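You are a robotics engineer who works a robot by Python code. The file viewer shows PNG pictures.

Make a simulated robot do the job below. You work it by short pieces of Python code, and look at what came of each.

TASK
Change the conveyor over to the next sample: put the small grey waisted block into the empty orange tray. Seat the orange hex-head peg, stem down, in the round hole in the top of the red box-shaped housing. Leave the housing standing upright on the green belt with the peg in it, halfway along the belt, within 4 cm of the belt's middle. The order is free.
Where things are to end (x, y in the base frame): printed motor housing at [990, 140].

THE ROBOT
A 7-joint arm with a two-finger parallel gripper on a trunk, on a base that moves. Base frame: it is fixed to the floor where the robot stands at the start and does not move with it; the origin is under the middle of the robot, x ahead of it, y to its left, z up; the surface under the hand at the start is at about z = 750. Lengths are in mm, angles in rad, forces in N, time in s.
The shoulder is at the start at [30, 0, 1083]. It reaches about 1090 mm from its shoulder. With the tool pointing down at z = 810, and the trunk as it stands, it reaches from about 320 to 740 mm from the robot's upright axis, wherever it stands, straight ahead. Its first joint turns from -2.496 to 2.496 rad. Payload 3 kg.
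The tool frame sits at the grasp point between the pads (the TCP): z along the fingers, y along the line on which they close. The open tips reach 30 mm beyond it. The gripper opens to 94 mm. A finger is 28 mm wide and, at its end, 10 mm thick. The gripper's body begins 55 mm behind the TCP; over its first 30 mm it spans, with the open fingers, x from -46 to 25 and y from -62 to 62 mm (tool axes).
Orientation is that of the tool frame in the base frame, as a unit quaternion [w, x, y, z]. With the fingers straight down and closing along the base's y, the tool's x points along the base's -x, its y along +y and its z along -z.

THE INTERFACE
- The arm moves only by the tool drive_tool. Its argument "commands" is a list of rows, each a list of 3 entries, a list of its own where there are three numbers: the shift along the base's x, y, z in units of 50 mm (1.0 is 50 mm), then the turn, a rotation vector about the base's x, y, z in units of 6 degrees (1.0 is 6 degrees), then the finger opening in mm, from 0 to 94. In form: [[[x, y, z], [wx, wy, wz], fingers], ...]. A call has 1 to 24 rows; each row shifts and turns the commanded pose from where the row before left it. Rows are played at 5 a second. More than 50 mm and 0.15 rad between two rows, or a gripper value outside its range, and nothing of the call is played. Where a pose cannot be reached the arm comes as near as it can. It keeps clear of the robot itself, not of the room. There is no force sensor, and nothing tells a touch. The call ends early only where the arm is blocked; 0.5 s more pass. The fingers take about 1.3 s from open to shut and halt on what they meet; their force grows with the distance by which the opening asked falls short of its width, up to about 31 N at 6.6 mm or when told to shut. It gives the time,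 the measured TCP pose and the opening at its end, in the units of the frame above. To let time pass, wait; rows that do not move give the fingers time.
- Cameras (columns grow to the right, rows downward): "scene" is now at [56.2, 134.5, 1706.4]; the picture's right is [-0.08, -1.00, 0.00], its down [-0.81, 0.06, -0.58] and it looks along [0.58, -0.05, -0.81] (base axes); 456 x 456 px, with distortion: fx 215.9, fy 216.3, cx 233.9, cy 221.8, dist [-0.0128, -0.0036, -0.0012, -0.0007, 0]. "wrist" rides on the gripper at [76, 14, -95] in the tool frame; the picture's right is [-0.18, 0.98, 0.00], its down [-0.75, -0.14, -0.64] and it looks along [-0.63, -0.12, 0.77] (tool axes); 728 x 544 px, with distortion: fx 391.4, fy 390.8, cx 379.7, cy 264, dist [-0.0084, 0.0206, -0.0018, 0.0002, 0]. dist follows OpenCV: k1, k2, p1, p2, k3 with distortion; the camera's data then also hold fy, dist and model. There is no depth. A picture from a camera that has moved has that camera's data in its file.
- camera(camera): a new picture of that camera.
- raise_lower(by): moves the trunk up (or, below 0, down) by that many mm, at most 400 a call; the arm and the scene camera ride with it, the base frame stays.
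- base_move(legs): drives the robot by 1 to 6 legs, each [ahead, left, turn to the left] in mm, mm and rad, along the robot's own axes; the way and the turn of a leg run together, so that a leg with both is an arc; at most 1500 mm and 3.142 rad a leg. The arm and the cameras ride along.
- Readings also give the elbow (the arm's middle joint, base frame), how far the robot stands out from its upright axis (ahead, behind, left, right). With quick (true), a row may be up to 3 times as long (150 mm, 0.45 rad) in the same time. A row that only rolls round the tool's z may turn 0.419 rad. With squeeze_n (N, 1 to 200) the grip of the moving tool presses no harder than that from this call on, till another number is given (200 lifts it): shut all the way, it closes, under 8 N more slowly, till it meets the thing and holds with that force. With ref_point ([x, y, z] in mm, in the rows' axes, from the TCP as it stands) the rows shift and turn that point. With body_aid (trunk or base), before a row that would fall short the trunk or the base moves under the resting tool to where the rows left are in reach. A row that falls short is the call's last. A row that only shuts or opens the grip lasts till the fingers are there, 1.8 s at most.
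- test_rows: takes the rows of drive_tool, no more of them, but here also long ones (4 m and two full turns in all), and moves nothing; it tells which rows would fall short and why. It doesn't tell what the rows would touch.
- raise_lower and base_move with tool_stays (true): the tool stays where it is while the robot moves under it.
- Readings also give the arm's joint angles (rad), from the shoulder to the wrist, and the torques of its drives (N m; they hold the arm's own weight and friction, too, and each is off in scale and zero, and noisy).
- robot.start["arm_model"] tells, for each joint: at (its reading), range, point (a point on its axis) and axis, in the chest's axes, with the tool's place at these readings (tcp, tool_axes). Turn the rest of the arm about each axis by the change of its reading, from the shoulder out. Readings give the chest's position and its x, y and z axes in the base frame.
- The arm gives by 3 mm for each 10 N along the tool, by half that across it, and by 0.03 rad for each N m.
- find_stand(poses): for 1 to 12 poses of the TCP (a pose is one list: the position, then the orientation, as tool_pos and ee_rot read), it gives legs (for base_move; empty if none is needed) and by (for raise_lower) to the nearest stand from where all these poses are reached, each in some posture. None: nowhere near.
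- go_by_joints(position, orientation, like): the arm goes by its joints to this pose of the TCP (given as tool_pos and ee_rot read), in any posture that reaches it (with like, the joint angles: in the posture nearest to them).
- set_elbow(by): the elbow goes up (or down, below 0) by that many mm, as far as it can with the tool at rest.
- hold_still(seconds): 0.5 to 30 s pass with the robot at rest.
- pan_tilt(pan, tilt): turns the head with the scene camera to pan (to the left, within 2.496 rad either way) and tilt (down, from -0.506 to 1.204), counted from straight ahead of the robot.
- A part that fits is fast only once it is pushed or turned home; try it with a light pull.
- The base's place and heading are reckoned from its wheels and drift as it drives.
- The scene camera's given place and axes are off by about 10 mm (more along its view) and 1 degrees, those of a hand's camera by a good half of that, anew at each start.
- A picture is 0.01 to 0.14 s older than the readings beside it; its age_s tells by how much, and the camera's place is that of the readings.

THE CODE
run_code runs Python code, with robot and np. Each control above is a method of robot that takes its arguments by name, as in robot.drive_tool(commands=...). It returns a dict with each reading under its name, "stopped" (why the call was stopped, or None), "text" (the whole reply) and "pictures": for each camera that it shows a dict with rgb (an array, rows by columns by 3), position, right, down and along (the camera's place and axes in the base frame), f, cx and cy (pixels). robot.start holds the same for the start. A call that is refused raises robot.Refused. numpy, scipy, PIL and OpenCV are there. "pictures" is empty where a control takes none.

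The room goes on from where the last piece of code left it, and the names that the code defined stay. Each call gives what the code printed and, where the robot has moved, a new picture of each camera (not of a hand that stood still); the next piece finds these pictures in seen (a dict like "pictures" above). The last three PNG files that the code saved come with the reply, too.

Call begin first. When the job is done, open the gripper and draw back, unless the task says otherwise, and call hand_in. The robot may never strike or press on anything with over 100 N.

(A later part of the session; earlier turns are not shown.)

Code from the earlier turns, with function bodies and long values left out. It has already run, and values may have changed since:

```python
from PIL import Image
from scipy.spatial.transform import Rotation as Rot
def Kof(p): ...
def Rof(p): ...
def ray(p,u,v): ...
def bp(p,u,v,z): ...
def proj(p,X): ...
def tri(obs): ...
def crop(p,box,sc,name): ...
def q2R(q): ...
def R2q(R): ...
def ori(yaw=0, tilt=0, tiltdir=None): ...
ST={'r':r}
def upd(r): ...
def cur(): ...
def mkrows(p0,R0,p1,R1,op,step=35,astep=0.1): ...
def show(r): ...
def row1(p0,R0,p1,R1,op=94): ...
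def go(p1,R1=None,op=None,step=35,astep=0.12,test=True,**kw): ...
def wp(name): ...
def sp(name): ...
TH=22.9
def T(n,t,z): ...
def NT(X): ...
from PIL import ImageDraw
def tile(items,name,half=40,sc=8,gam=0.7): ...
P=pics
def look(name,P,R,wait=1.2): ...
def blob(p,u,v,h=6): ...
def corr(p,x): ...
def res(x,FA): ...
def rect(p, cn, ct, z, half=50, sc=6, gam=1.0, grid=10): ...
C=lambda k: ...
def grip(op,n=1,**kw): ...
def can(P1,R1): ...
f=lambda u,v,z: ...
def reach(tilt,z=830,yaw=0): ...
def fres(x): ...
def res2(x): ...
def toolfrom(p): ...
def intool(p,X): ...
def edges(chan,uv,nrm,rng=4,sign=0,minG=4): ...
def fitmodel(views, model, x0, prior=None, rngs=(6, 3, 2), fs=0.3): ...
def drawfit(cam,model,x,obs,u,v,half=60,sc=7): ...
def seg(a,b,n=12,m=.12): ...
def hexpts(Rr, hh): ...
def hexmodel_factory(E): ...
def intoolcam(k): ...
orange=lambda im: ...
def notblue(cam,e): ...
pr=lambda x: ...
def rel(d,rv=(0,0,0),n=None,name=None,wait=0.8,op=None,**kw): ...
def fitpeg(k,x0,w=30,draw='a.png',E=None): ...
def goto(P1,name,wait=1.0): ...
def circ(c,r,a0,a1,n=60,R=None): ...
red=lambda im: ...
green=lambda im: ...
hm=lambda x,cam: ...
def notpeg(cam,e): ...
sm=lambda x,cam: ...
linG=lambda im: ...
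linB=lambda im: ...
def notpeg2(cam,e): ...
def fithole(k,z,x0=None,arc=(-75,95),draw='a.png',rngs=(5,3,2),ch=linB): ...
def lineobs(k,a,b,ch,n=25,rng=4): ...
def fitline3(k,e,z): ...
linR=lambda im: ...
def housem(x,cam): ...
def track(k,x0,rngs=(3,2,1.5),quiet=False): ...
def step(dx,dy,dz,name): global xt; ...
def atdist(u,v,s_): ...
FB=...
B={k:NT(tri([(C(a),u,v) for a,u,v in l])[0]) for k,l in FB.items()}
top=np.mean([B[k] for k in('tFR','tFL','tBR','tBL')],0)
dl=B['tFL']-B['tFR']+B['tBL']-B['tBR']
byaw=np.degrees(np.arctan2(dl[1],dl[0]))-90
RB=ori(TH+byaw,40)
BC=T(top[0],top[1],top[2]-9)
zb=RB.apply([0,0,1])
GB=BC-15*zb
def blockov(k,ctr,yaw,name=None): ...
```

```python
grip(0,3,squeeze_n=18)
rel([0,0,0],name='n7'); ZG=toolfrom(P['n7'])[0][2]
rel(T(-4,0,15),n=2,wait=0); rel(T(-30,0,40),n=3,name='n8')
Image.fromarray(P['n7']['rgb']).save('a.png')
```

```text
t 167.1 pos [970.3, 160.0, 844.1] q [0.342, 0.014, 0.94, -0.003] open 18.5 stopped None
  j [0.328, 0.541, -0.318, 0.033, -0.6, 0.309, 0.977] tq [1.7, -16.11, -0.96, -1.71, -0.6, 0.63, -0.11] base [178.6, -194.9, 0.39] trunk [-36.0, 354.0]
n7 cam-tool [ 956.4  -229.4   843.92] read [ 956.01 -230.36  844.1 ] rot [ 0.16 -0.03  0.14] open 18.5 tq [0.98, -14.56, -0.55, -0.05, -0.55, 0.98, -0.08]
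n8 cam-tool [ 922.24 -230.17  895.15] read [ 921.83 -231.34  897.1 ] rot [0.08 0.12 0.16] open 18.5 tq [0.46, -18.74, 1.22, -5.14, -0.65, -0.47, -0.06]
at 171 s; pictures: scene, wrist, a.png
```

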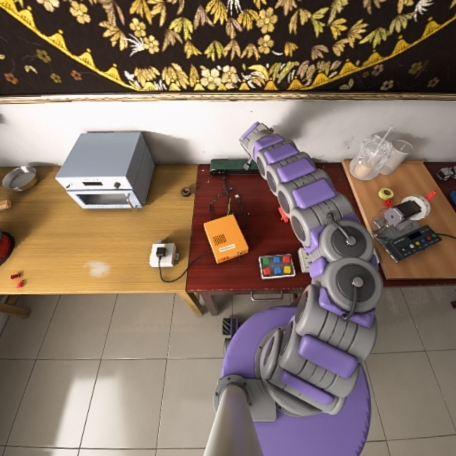

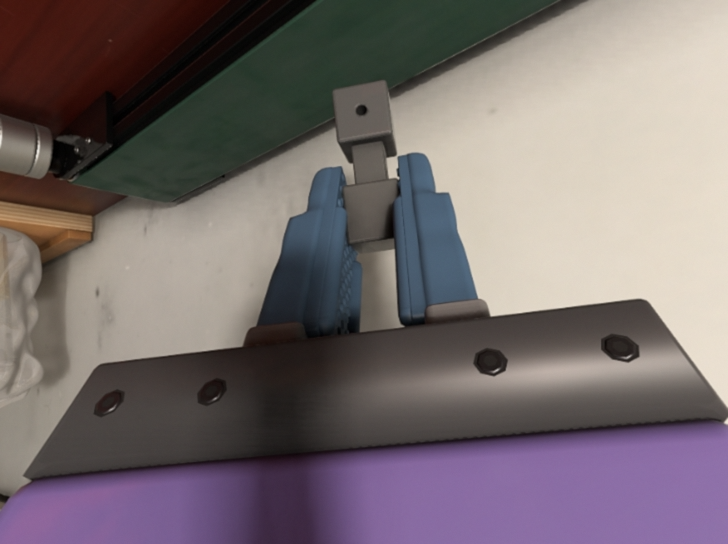

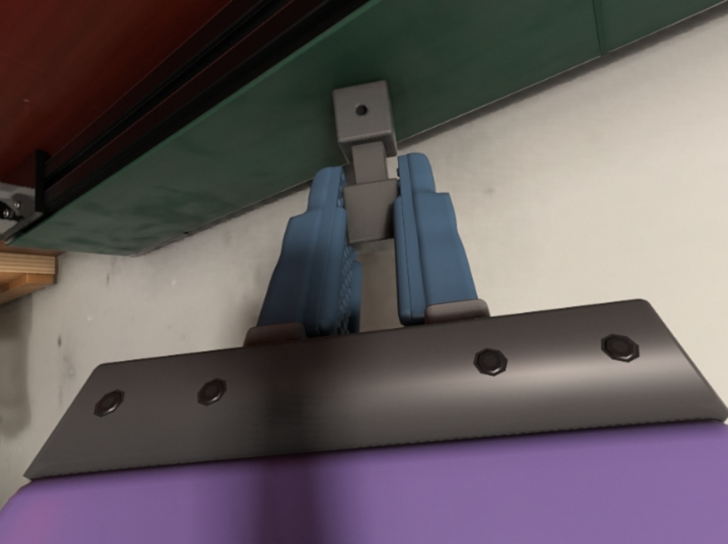

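```python
RC=ori(TH,40); ST['Rref']=RC
go(T(800,-230,960),ori(TH-10,40))
go(T(720,-240,970),RC)
r=upd(robot.raise_lower(by=135)); show(r)
r=upd(robot.base_move(legs=[[-110,0,0]])); show(r)
robot.pan_tilt(pan=-1.2,tilt=0.9); p=sp('s2'); crop(p,(0,0,456,456),3,'a.png')
```

```text
t 172.6 pos [827.8, 102.5, 960.8] q [0.339, -0.104, 0.934, 0.041] open 18.5 stopped None
  j [0.148, 0.236, -0.283, 0.4, 0.581, 0.047, 0.005] tq [0.37, -17.23, 4.43, -1.48, 0.11, -1.37, -0.21] base [178.7, -195.1, 0.39] trunk [-36.0, 354.0]
t 173.7 pos [755.9, 58.1, 967.2] q [0.334, -0.188, 0.921, 0.066] open 18.5 stopped None
  j [-0.035, 0.171, 0.031, 0.518, 0.293, -0.051, -0.328] tq [0.57, -16.45, -1.63, -2.65, 0.21, -1.0, -0.07] base [178.5, -195.1, 0.39] trunk [-32.0, 358.0]
t 175.9 pos [755.2, 58.6, 1102.4] q [0.335, -0.187, 0.921, 0.065] open 18.5 stopped None
  j [-0.044, 0.171, 0.042, 0.518, 0.367, -0.052, -0.415] tq [1.08, -15.61, -1.9, -3.76, 0.18, -0.92, -0.09] base [178.7, -194.9, 0.39] trunk [-167.0, 223.0]
t 177.6 pos [657.7, 16.5, 1102.7] q [0.334, -0.188, 0.921, 0.066] open 18.5 stopped None
  j [-0.042, 0.171, 0.042, 0.518, 0.367, -0.052, -0.415] tq [0.28, -16.16, -1.63, -3.95, -0.01, -0.73, -0.12] base [81.9, -235.5, 0.397] trunk [-167.0, 223.0]
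at 179 s; pictures: scene, wrist, a.png
```

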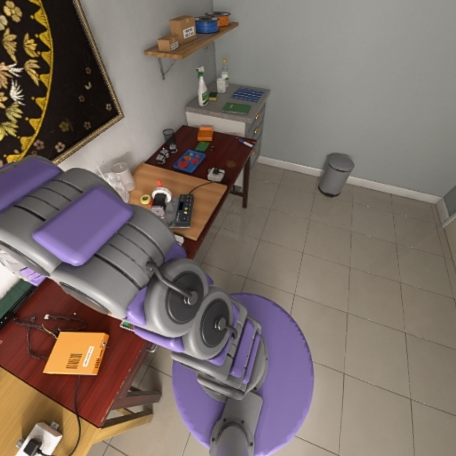

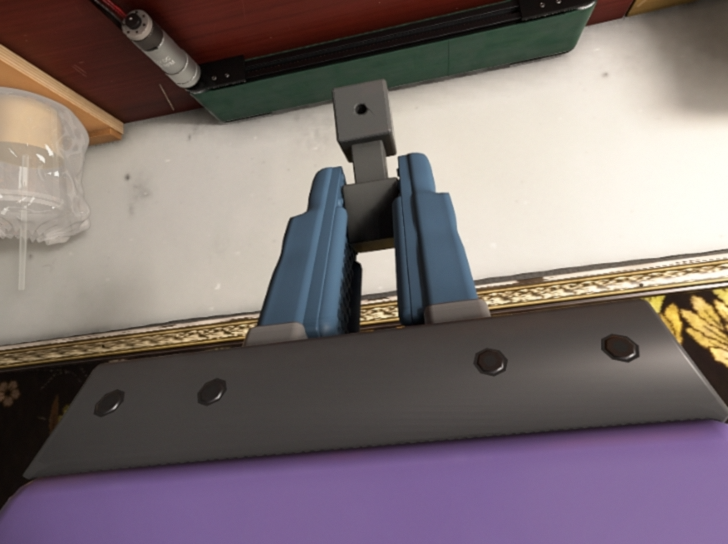

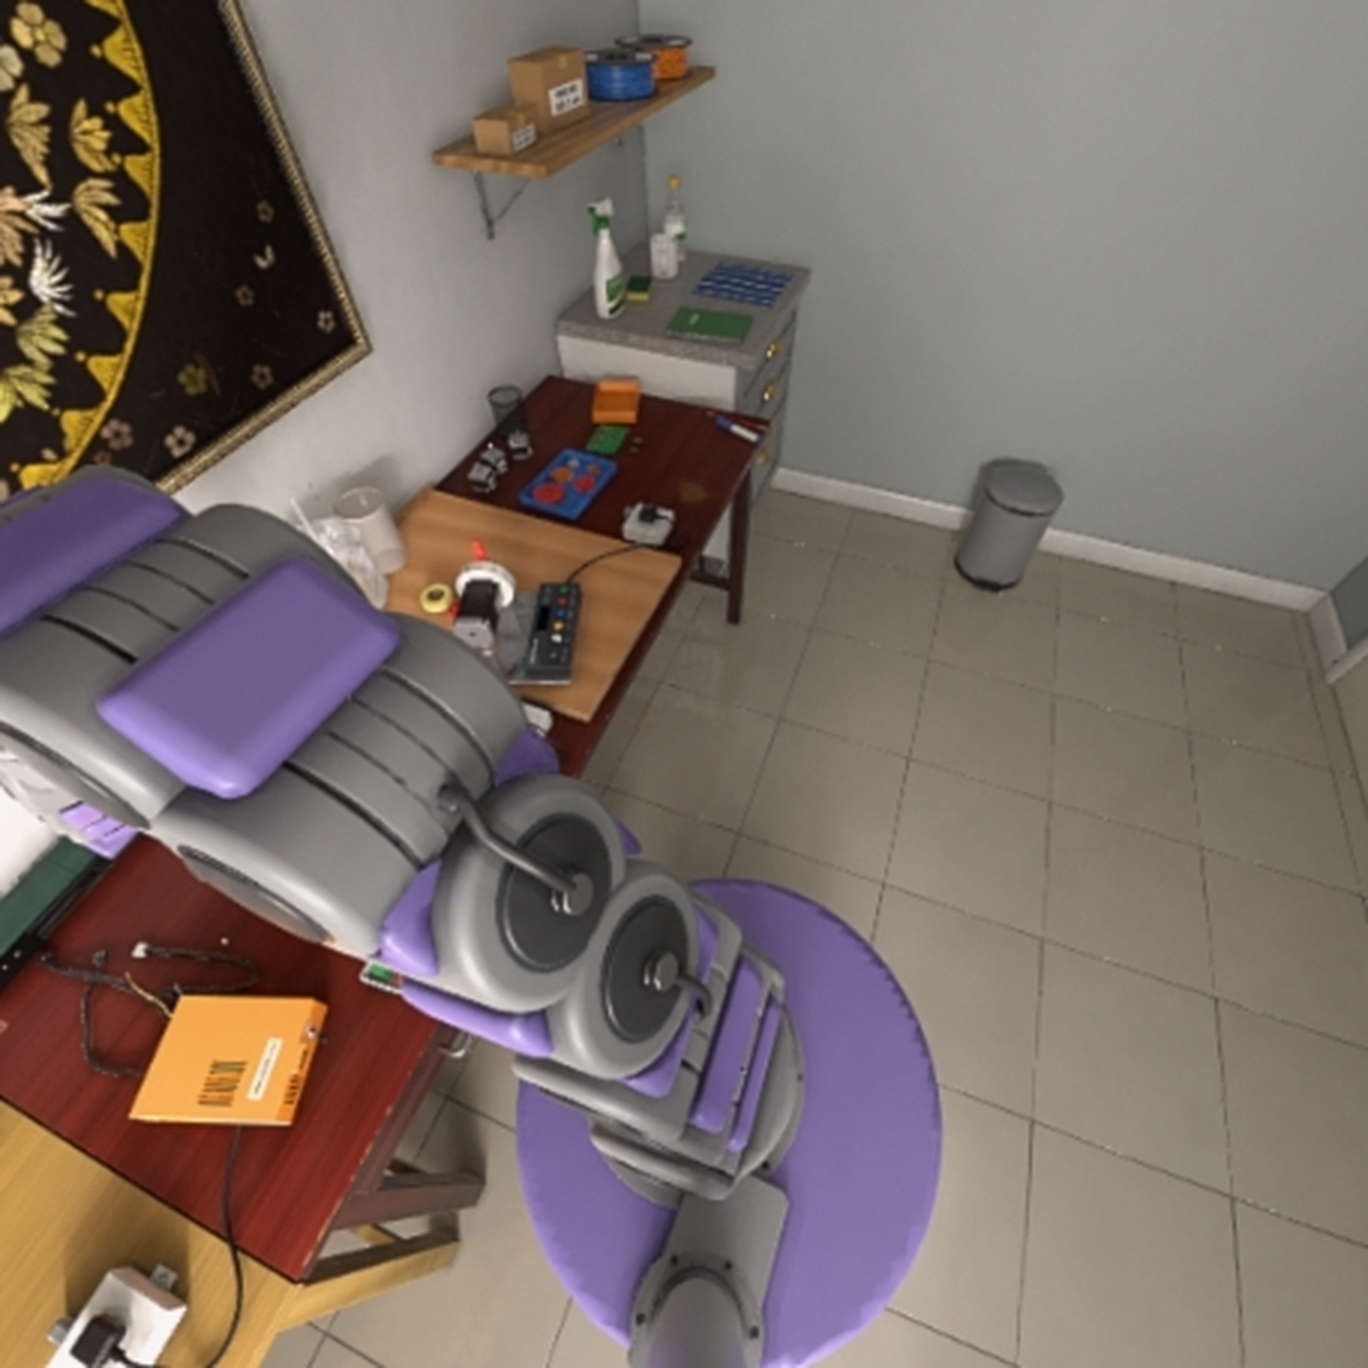

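```python
r=upd(robot.base_move(legs=[[0,-700,0]])); show(r)
robot.pan_tilt(pan=-0.9,tilt=1.0); robot.hold_still(seconds=1.5); p=sp('s3'); crop(p,(0,0,456,456),3,'a.png')
```

```text
t 183.4 pos [923.1, -598.3, 1102.3] q [0.333, -0.204, 0.918, 0.069] open 18.5 stopped None
  j [-0.042, 0.171, 0.042, 0.518, 0.368, -0.052, -0.415] tq [0.78, -15.28, -2.58, -3.67, 0.19, -0.89, -0.05] base [356.0, -868.6, 0.431] trunk [-167.0, 223.0]
at 186 s; pictures: scene, wrist, a.png
```

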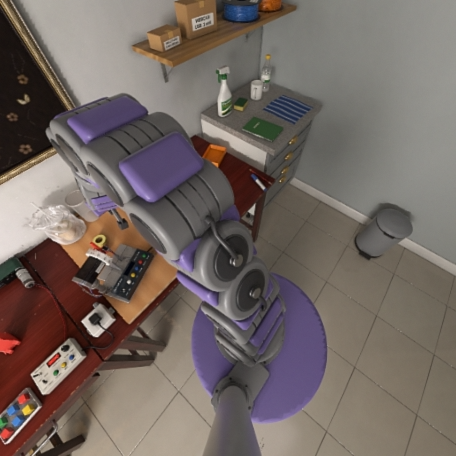

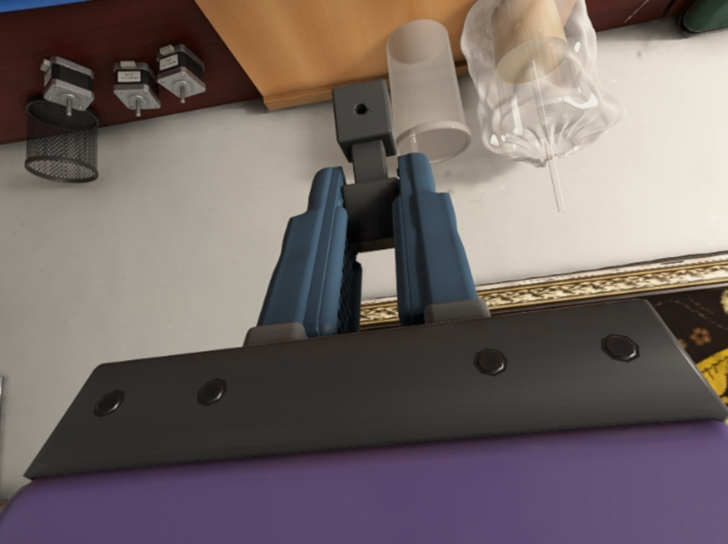

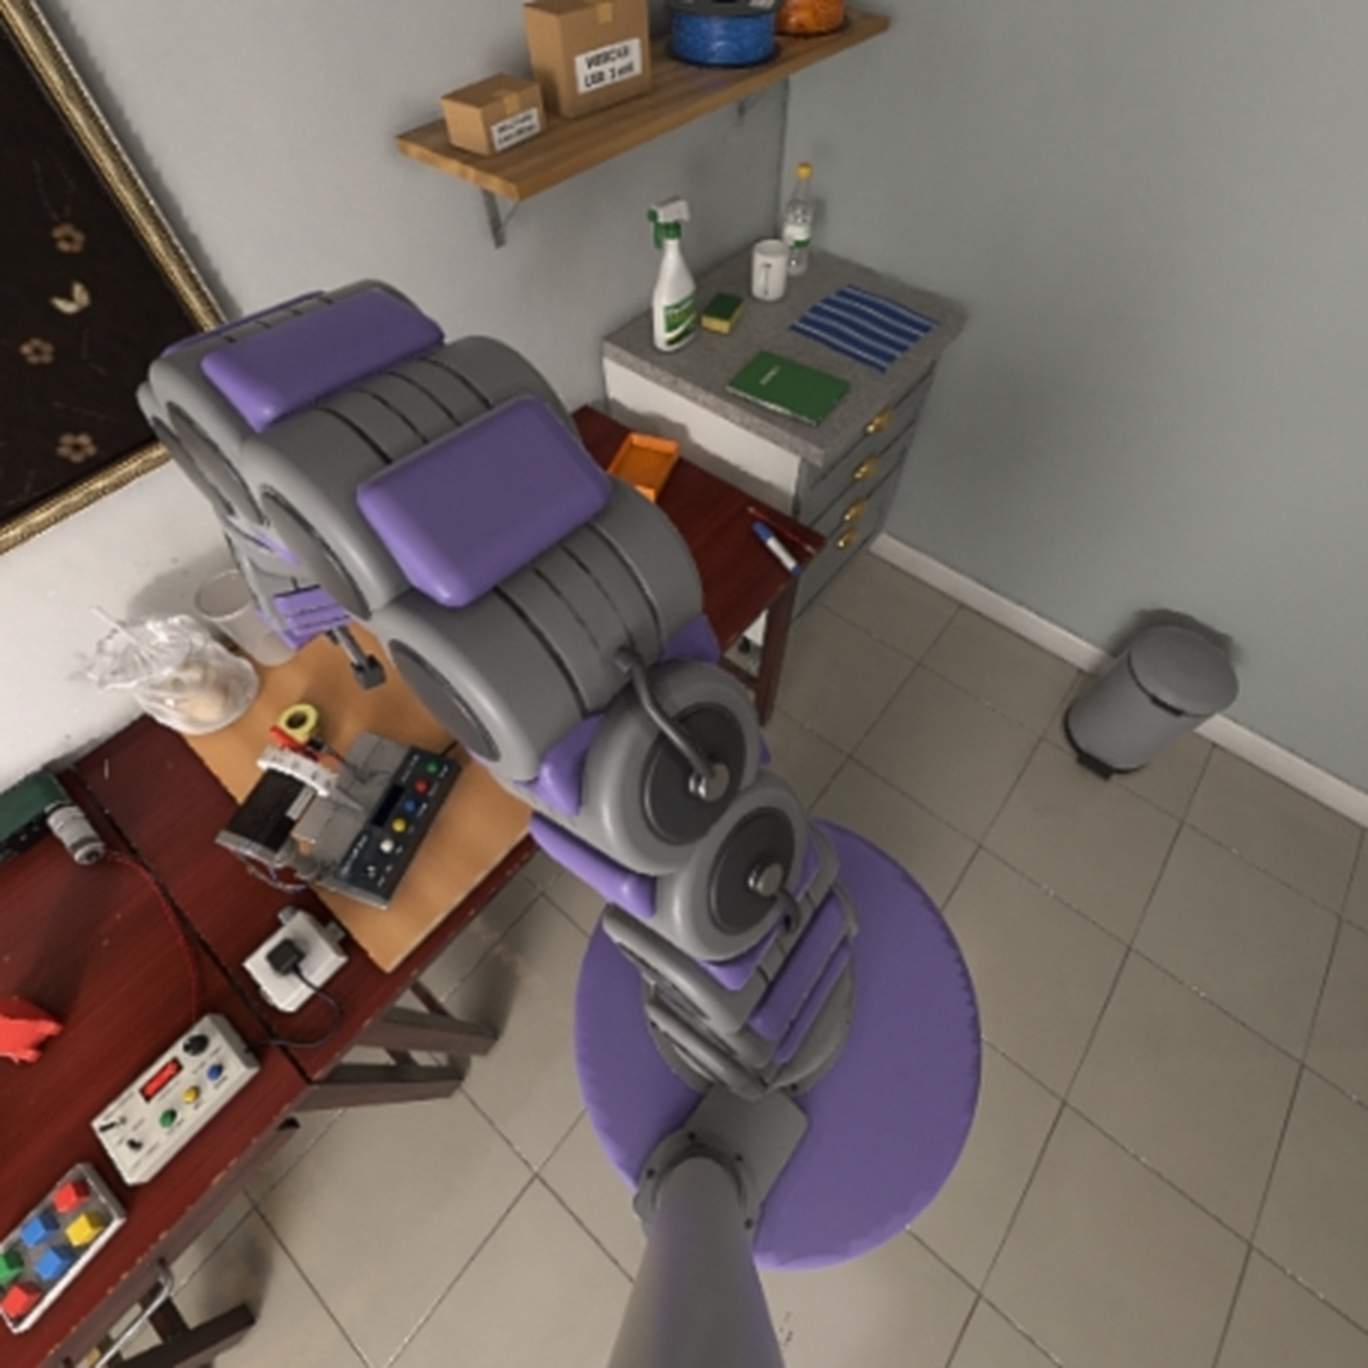

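```python
r=upd(robot.hold_still(seconds=0.5)); show(r); print(NT(list(r['robot x, y, heading'][:2])+[0]))
p=P['s3']; f=lambda u,v,z:NT(bp(p,u/3,v/3,z))
print('edge',f(308,1080,745),f(100,1310,745),f(530,850,745),f(823,545,745),'back',f(585,407,745),f(75,765,745))
print('tray',f(650,462,760),'leg',f(765,725,0),f(490,1050,0),'cab',f(820,462,900),f(606,345,900),'bin',f(1095,775,0))
for k,(a,b) in dict(tray=((615,400),(648,462)),cabcorner=((745,358),(822,452)),shelf=((545,170),(520,188)),shelfw=((433,155),(398,138))).items():
    print(k,NT(tri([(P['s2'],a[0]/3,a[1]/3),(p,b[0]/3,b[1]/3)])[0]))
```

```text
t 186.6 pos [925.1, -601.5, 1102.6] q [0.334, -0.202, 0.918, 0.071] open 18.5 stopped None
  j [-0.042, 0.171, 0.042, 0.518, 0.367, -0.052, -0.415] tq [0.41, -15.41, -1.75, -3.68, 0.11, -0.84, -0.07] base [358.4, -873.2, 0.428] trunk [-167.0, 223.0]
[  -9.63 -943.84    0.  ]
edge [ 383.21 -545.3   745.  ] [ 367.22 -269.93  745.  ] [ 388. -920.  745.] [  398.57 -1702.46   745.  ] back [ 1071.97 -1706.59   745.  ] [1048.86 -538.84  745.  ]
tray [  812.85 -1649.95   760.  ] leg [  431.32 -1659.24     0.  ] [ 411.06 -598.57    0.  ] cab [  454.85 -1732.18   900.  ] [ 1016.7  -1747.17   900.  ] bin [ -381.64 -2130.89     0.  ]
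tray [  788.96 -1621.36   790.14]
cabcorner [  477.04 -1772.24   887.92]
shelf [  773.67 -1426.    1343.88]
shelfw [ 1010.37 -1417.35  1349.01]
at 187 s; pictures: scene, wrist
```

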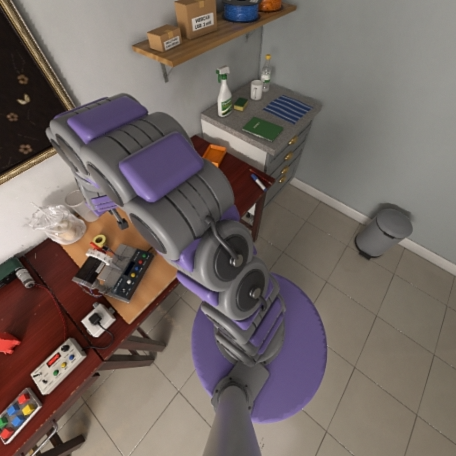

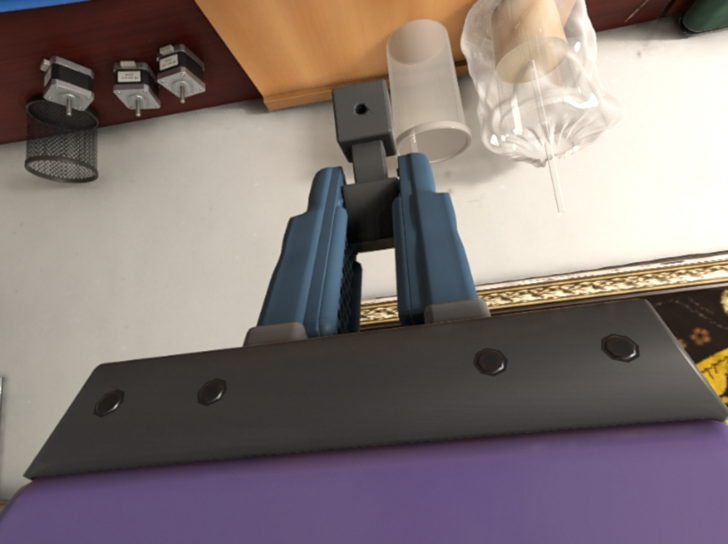

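```python
r=upd(robot.base_move(legs=[[0,0,-0.03],[25,-500,0]])); show(r)
robot.pan_tilt(pan=-0.2,tilt=1.0); r=upd(robot.hold_still(seconds=3)); show(r); print(NT(list(r['robot x, y, heading'][:2])+[0]),NT(r['tool_pos']),NT(r['elbow']))
p=sp('s4'); crop(p,(0,0,456,456),3,'a.png')
```

```text
t 190.5 pos [1153.7, -1078.0, 1102.0] q [0.333, -0.191, 0.92, 0.073] open 18.5 stopped None
  j [-0.04, 0.171, 0.045, 0.518, 0.363, -0.052, -0.417] tq [0.39, -15.67, -0.2, -3.24, -0.03, -0.58, -0.11] base [578.3, -1327.5, 0.404] trunk [-167.0, 223.0]
t 194.9 pos [1150.1, -1070.4, 1101.8] q [0.335, -0.192, 0.92, 0.068] open 18.5 stopped None
  j [-0.04, 0.171, 0.044, 0.518, 0.365, -0.052, -0.417] tq [0.58, -15.44, -1.6, -3.53, 0.1, -0.76, -0.12] base [577.7, -1327.2, 0.408] trunk [-167.0, 223.0]
[   15.72 -1447.39     0.  ] [  642.94 -1433.57  1101.8 ] [  368.   -1447.37  1473.8 ]
at 195 s; pictures: scene, wrist, a.png
```

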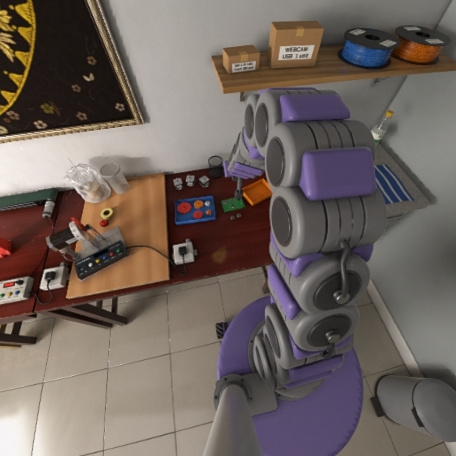

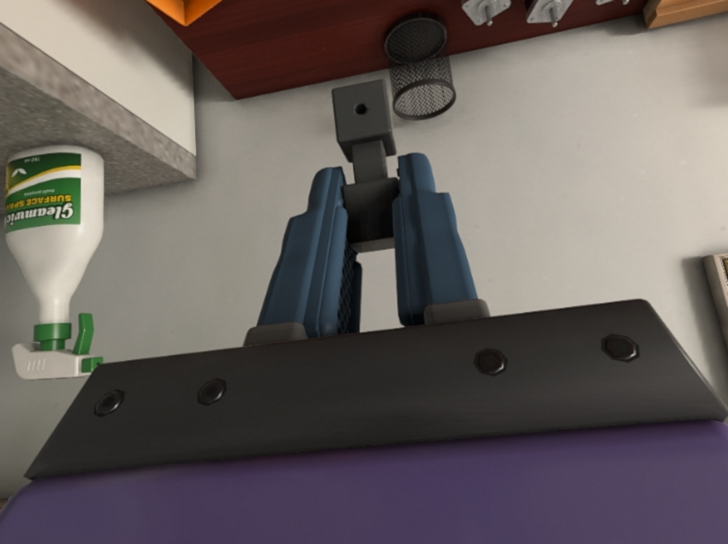

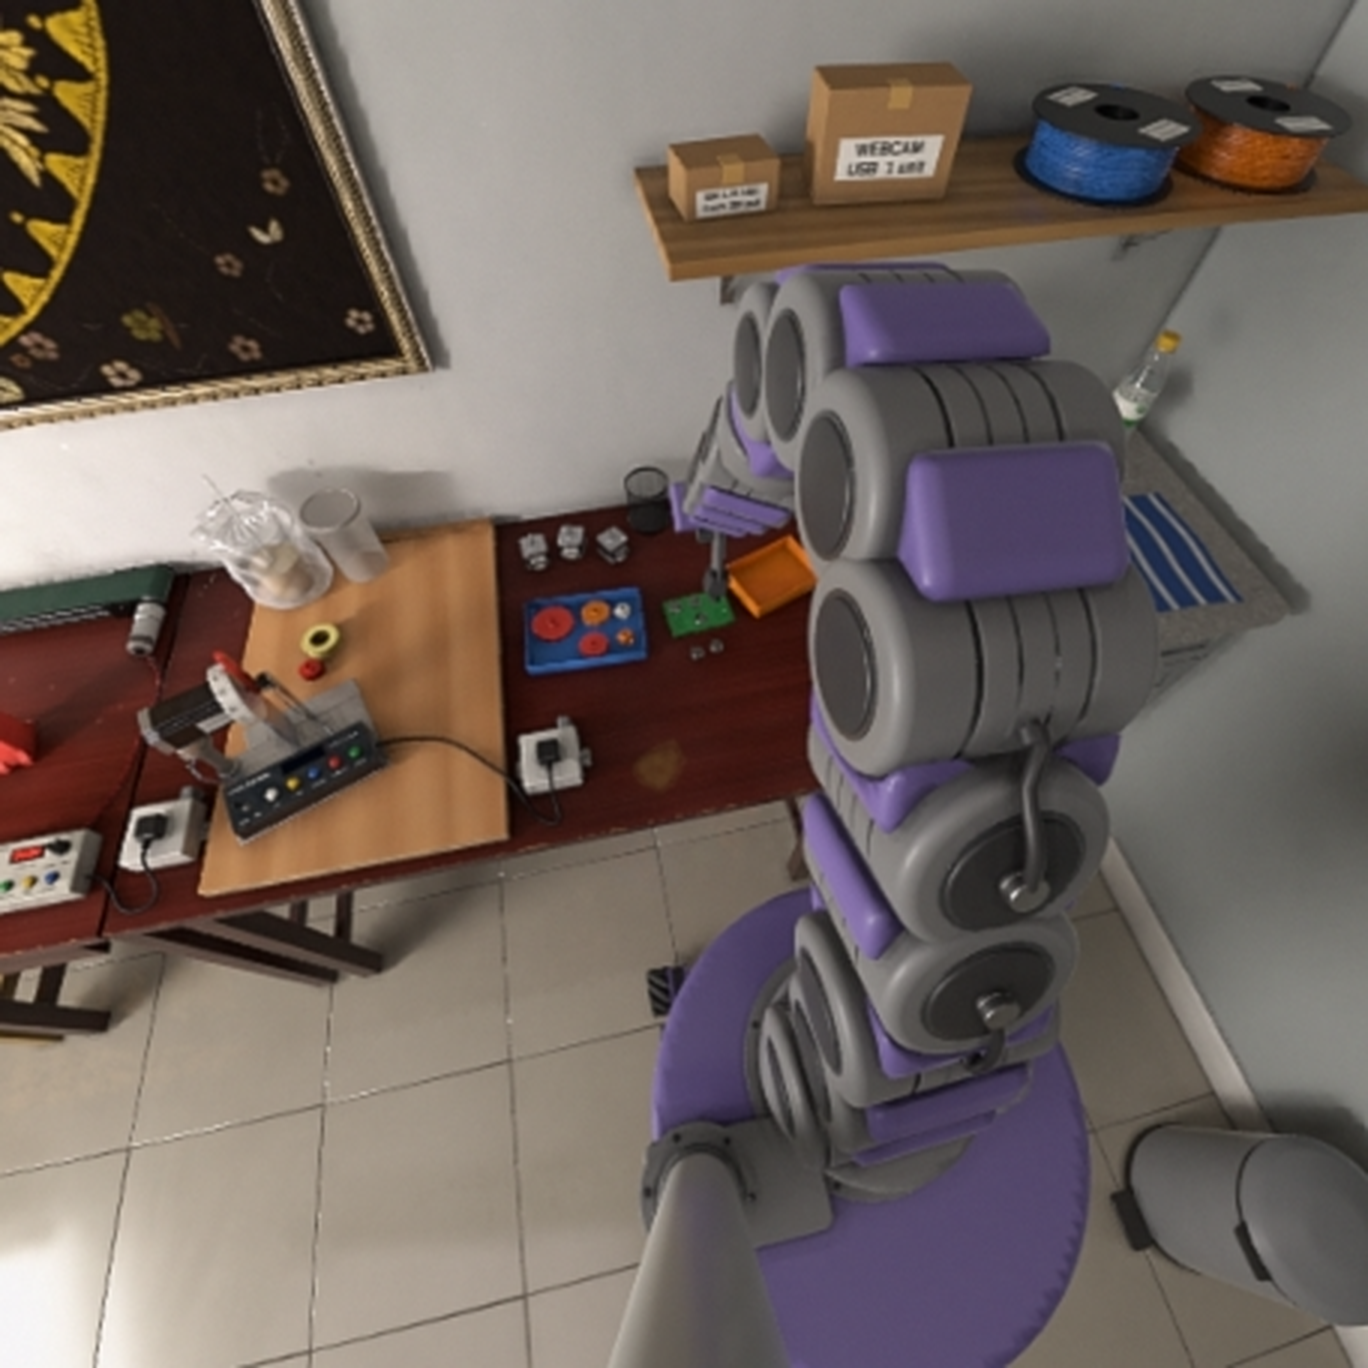

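```python
r=upd(robot.raise_lower(by=-100)); show(r)
look('t1',T(660,-1520,950),ori(TH+0,25),2)
look('t2',T(720,-1480,930),ori(TH-15,25),1.5)
Image.fromarray(P['t1']['rgb']).save('a.png'); print(NT(ST['r']['elbow']))
```

```text
t 196.8 pos [1150.7, -1070.1, 1002.1] q [0.334, -0.192, 0.92, 0.067] open 18.5 stopped None
  j [-0.042, 0.171, 0.044, 0.518, 0.37, -0.052, -0.424] tq [0.39, -16.88, -1.86, -3.95, 0.17, -0.83, -0.02] base [577.7, -1327.3, 0.408] trunk [-67.0, 323.0]
t 197.8 pos [1197.3, -1144.2, 950.1] q [0.211, -0.194, 0.957, 0.046] open 18.5 stopped None
  j [0.169, 0.239, -0.021, 0.429, 0.332, 0.094, -0.429] tq [0.83, -16.27, -0.16, -3.47, 0.29, -0.55, -0.06] base [577.9, -1327.2, 0.408] trunk [-67.0, 323.0]
t 201.5 pos [1240.4, -1086.5, 928.9] q [0.218, -0.066, 0.974, 0.015] open 18.4 stopped None
  j [0.374, 0.29, -0.332, 0.325, 0.426, 0.162, 0.178] tq [0.48, -17.97, 2.78, -3.65, -0.01, -0.66, -0.07] base [577.7, -1327.3, 0.406] trunk [-67.0, 323.0]
[  453.6  -1427.95  1296.8 ]
at 203 s; pictures: scene, wrist, a.png
```

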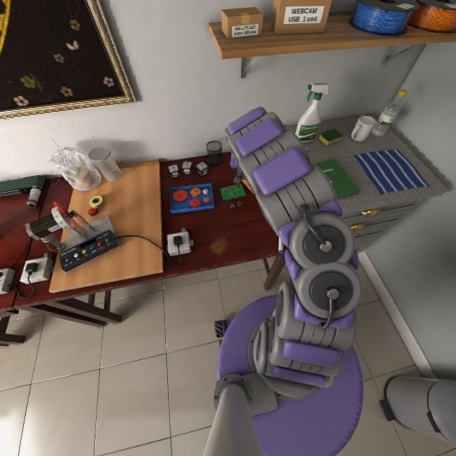

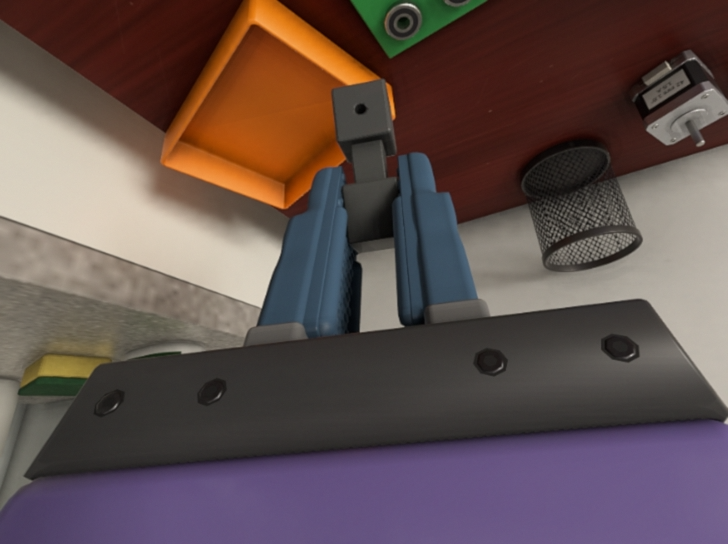

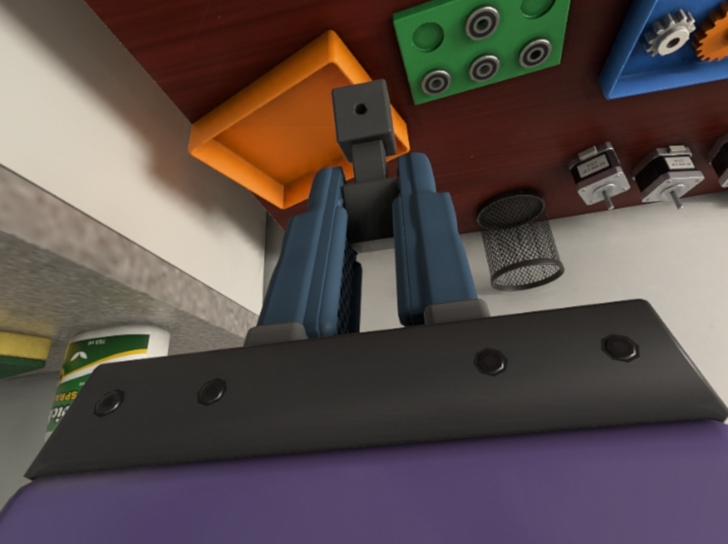

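```python
FT={'rimFarRight':[('t1',188,151),('t2',161,163)],'rimFarLeft':[('t1',284,208),('t2',284,209)],'rimNearLeft':[('t1',410,149),('t2',396,118)],'rimNear':[('t1',333,62),('t2',253,24)],
'botFarLeft':[('t1',285,182),('t2',286,181)],'botFarRight':[('t1',213,138),('t2',181,141)],'bearing':[('t1',436,82),('t2',402,21)],'greenc':[('t1',415,105),('t2',391,58)]}
for k,l in FT.items():
    X,e=tri([(C(a),u,v) for a,u,v in l]); print(k,NT(X),[x.tolist() for x in e])
for k,l in dict(t1=[(85,0),(190,122)],t2=[(0,20),(165,133)]).items(): print('table end',[NT(bp(C(k),u,v,745)) for u,v in l])
def planeline(k,a,b):
    o,d1=ray(C(k),*a); _,d2=ray(C(k),*b); n=np.cross(d1,d2); return n/np.linalg.norm(n),o
(n1,o1),(n2,o2)=planeline('t1',(0,166),(262,317)),planeline('t2',(0,217),(258,309))
for nn in(750,900):
    A=np.array([n1,n2,T(1,0,0)]); print('counter lower edge',NT(np.linalg.solve(A,[n1@o1,n2@o2,nn])))
Image.fromarray(np.hstack([rect(C(k),790,-1610,775,130,3,0.7,20) for k in('t1','t2')])).save('a.png')
```

```text
rimFarRight [  779.31 -1683.14   772.09] [[0.0, -0.0], [0.0, 0.1]]
rimFarLeft [  873.75 -1637.8    777.69] [[-0.0, 0.3], [-0.0, -0.3]]
rimNearLeft [  823.13 -1502.72   774.77] [[-0.3, 0.9], [0.0, -1.1]]
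rimNear [  723.57 -1544.41   776.41] [[-0.1, 0.2], [-0.0, -0.2]]
botFarLeft [  876.89 -1638.47   743.03] [[-0.1, 0.6], [-0.1, -0.6]]
botFarRight [  776.86 -1660.25   763.99] [[0.2, -1.6], [0.2, 1.8]]
bearing [  771.2  -1475.83   758.69] [[-0.0, -0.0], [-0.0, 0.1]]
greenc [  796.47 -1492.92   751.33] [[0.1, -0.4], [-0.1, 0.6]]
table end [array([  674.5 , -1683.96,   745.  ]), array([  774.9 , -1681.76,   745.  ])]
table end [array([  675.1 , -1684.06,   745.  ]), array([  776.66, -1680.78,   745.  ])]
counter lower edge [  750.   -1761.18   822.26]
counter lower edge [  900.   -1744.75   829.75]
at 203 s; pictures: a.png
```

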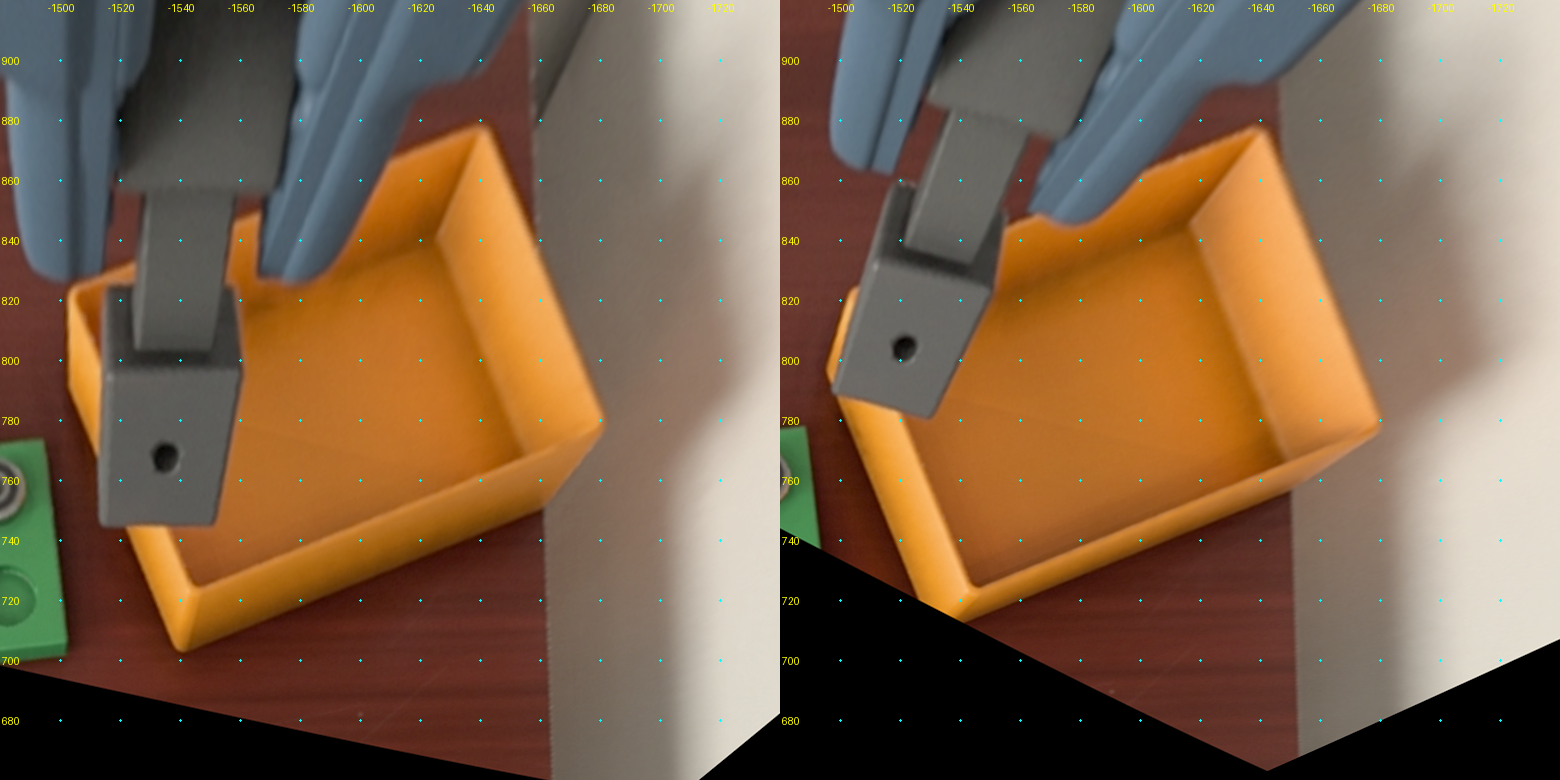

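```python
RT=ori(TH-10,40); ST['Rref']=RT
go(T(760,-1560,920),RT)
look('t3',T(788,-1586,870),RT)
print(NT(ST['r']['elbow']))
```

```text
t 204.9 pos [1305.8, -1141.6, 921.7] q [0.338, -0.105, 0.935, 0.038] open 18.4 stopped None
  j [0.19, 0.318, -0.033, 0.372, 0.346, 0.002, -0.288] tq [1.18, -20.17, -0.06, -4.26, 0.22, -0.78, -0.07] base [577.6, -1327.2, 0.408] trunk [-67.0, 323.0]
t 205.7 pos [1345.9, -1152.2, 872.7] q [0.338, -0.106, 0.935, 0.04] open 18.4 stopped None
  j [0.222, 0.379, -0.024, 0.314, 0.326, 0.017, -0.309] tq [1.0, -19.6, 2.95, -5.27, 0.11, -0.42, -0.19] base [577.9, -1327.3, 0.408] trunk [-67.0, 323.0]
[  489.49 -1530.07  1224.2 ]
at 207 s; pictures: scene, wrist
```

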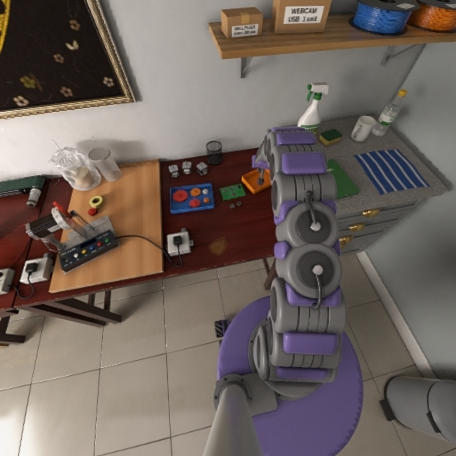

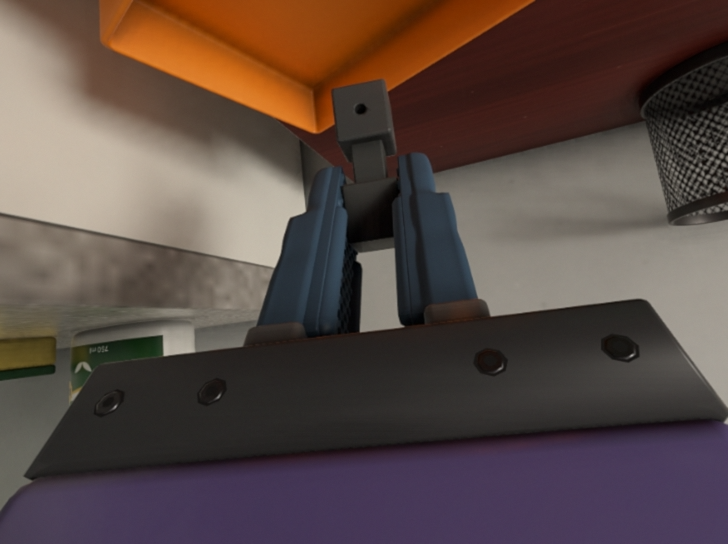

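```python
z=toolfrom(P['t3'])[0][2]
rel([0,0,820-z],n=5,name='t4')
```

```text
t4 cam-tool [  790.39 -1584.19   817.05] read [  791.47 -1584.35   819.1 ] rot [ 0.05 -0.02  0.09] open 18.4 tq [-0.07, -19.69, -3.62, -3.43, 0.14, -0.58, -0.14]
at 209 s; pictures: scene, wrist
```

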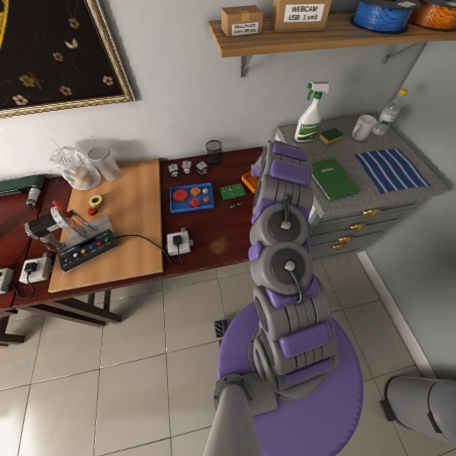

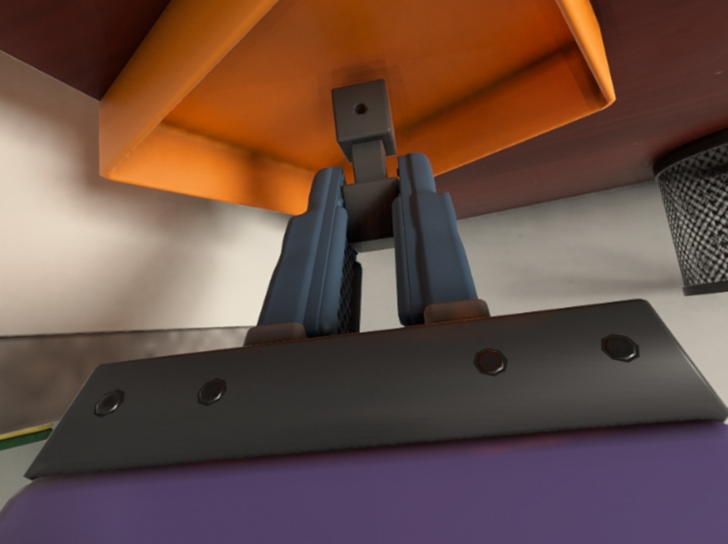

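```python
def touchdown(steps,name,thr=2.5):
    base=np.array(ST['r']['joint torques'])
    for i,d in enumerate(steps):
        rel([0,0,-d],n=2,name=name,wait=0.5); tq=np.array(ST['r']['joint torques'])
        if tq[1]-base[1]>thr and tq[3]-base[3]>thr*0.6: print('touch',tq-base); return True
    return False
touchdown([6,2.5,2,1.5,1.5,1.5,1.5,1.5],'t5')
```

```text
t5 cam-tool [  790.1  -1586.36   809.78] read [  789.39 -1585.42   811.4 ] rot [ 0.06 -0.22  0.13] open 18.4 tq [0.78, -18.64, -3.58, -4.13, 0.16, -0.67, 0.0]
t5 cam-tool [  789.   -1585.38   809.45] read [  789.41 -1585.11   811.  ] rot [ 0.   -0.21  0.03] open 18.4 tq [0.31, -13.86, -3.51, 0.33, 0.2, 1.15, -0.02]
touch [0.38 5.83 0.11 3.76 0.06 1.73 0.12]
at 212 s; pictures: scene, wrist
```

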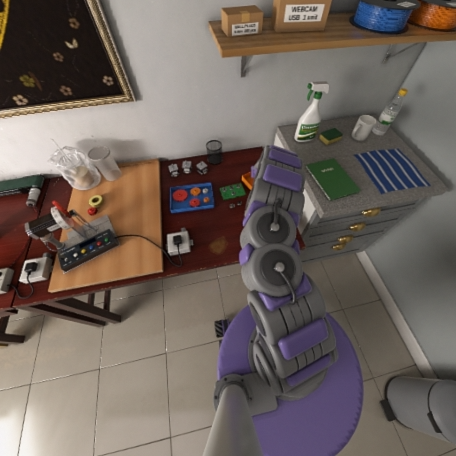

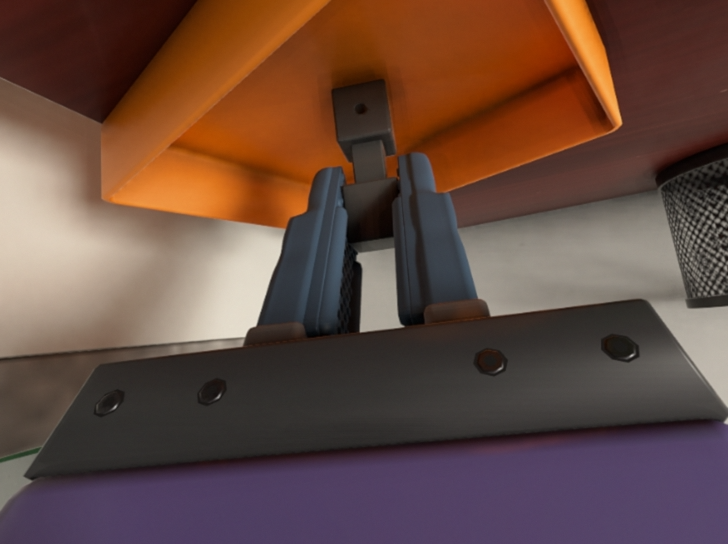

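```python
rel([0,0,0.8],wait=0.5)
grip(23,2); grip(32,2); grip(48,2); wp('t6')
zt=RT.apply([0,0,1])
rel(-45*zt+[0,0,5],n=4,wait=0)
rel(-40*zt+[0,0,30],n=3,name='t7')
look('t8',T(730,-1560,930),ori(TH-10,15))
Image.fromarray(P['t6']['rgb']).save('a.png')
```

```text
t 213.5 pos [1344.5, -1153.9, 808.5] q [0.34, -0.107, 0.934, 0.038] open 23.4 stopped None
  j [-0.227, 0.428, 0.346, 0.264, 0.452, 0.023, -0.771] tq [0.42, -18.48, -3.84, -3.3, 0.23, -0.58, -0.07] base [577.7, -1327.3, 0.408] trunk [-67.0, 323.0]
t 214.3 pos [1344.5, -1153.7, 808.1] q [0.34, -0.107, 0.934, 0.038] open 32.5 stopped None
  j [-0.218, 0.428, 0.339, 0.265, 0.449, 0.023, -0.763] tq [-0.13, -18.74, -3.42, -3.72, 0.3, -0.57, -0.1] base [577.7, -1327.3, 0.408] trunk [-67.0, 323.0]
t 215.1 pos [1344.5, -1153.7, 808.5] q [0.34, -0.106, 0.934, 0.038] open 48.2 stopped None
  j [-0.204, 0.428, 0.33, 0.267, 0.443, 0.021, -0.749] tq [0.62, -18.49, -3.48, -3.56, 0.21, -0.54, -0.12] base [577.7, -1327.3, 0.408] trunk [-67.0, 323.0]
t7 cam-tool [  735.47 -1575.38   910.5 ] read [  735.19 -1573.93   911.6 ] rot [-0.08 -0.01  0.09] open 48.2 tq [0.46, -19.04, -2.39, -3.81, 0.04, -0.62, -0.1]
t 219.8 pos [1279.9, -1155.0, 928.2] q [0.13, -0.11, 0.985, 0.013] open 48.2 stopped None
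  j [0.621, 0.346, -0.346, 0.209, 0.339, 0.305, 0.049] tq [0.29, -18.0, 3.35, -3.82, 0.1, -0.37, -0.12] base [577.7, -1327.3, 0.406] trunk [-67.0, 323.0]
at 221 s; pictures: scene, wrist, a.png
```

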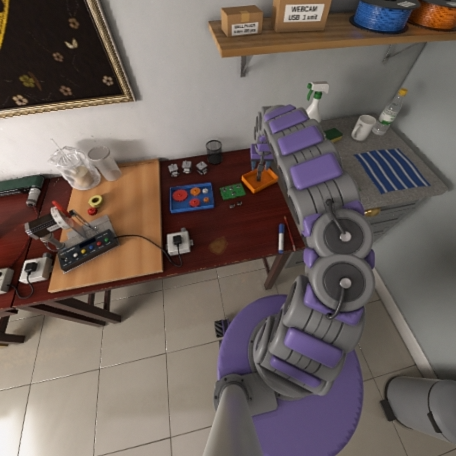

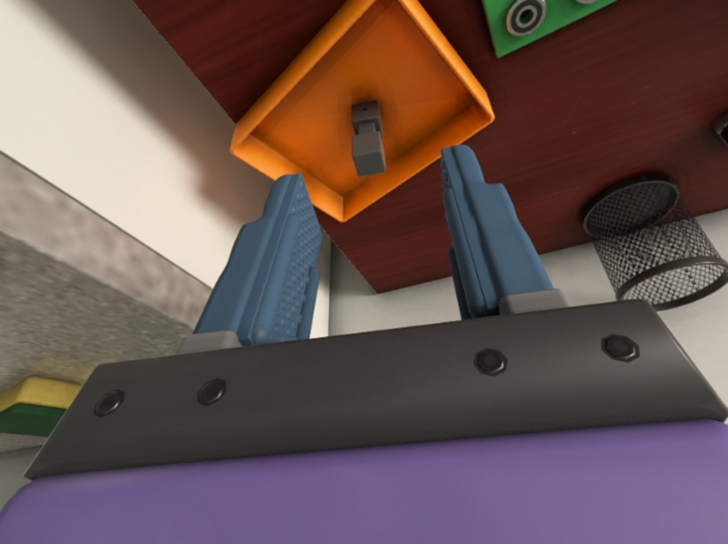

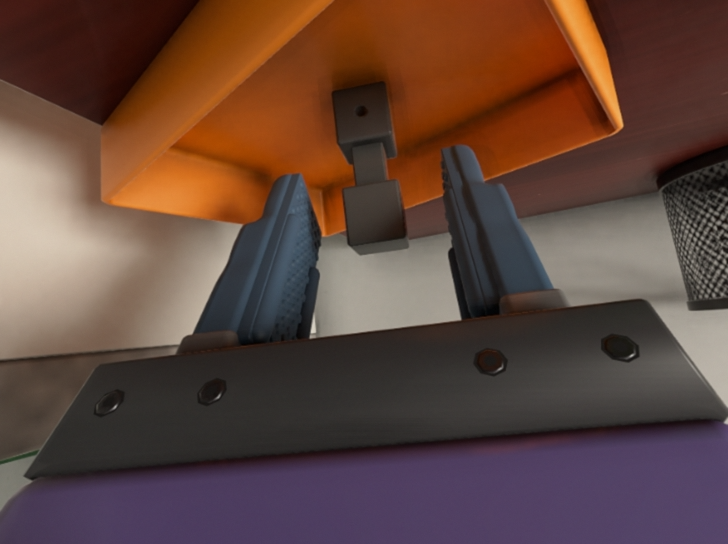

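```python
go(T(620,-1450,1000),ori(TH,10),op=94)
r=upd(robot.raise_lower(by=100)); show(r)
r=upd(robot.base_move(legs=[[-30,600,0]])); show(r)
r=upd(robot.hold_still(seconds=1.5)); b=NT(list(r['robot x, y, heading'][:2])+[0]); print(b)
robot.pan_tilt(pan=0.3,tilt=1.0); p=sp('s5'); crop(p,(0,0,456,456),2,'a.png')
```

```text
t 222.6 pos [1136.0, -1095.0, 1000.0] q [0.083, -0.199, 0.976, 0.017] open 94.0 stopped None
  j [0.346, 0.199, -0.33, 0.36, 0.668, 0.304, -0.281] tq [0.53, -15.72, 3.51, -3.73, 0.22, -0.24, -0.13] base [577.7, -1327.4, 0.408] trunk [-67.0, 323.0]
t 224.4 pos [1137.1, -1092.6, 1098.7] q [0.082, -0.198, 0.977, 0.018] open 94.0 stopped None
  j [0.386, 0.197, -0.367, 0.354, 0.733, 0.312, -0.298] tq [0.3, -15.72, 4.51, -3.48, 0.22, -0.37, -0.1] base [577.6, -1327.3, 0.408] trunk [-167.0, 223.0]
t 228.1 pos [867.3, -555.9, 1099.0] q [0.082, -0.204, 0.975, 0.021] open 94.0 stopped None
  j [0.387, 0.197, -0.365, 0.354, 0.731, 0.312, -0.3] tq [-0.29, -15.81, 4.51, -3.11, 0.36, -0.22, -0.14] base [309.0, -790.8, 0.417] trunk [-165.0, 225.0]
[ -19.97 -851.65    0.  ]
at 231 s; pictures: scene, wrist, a.png
```

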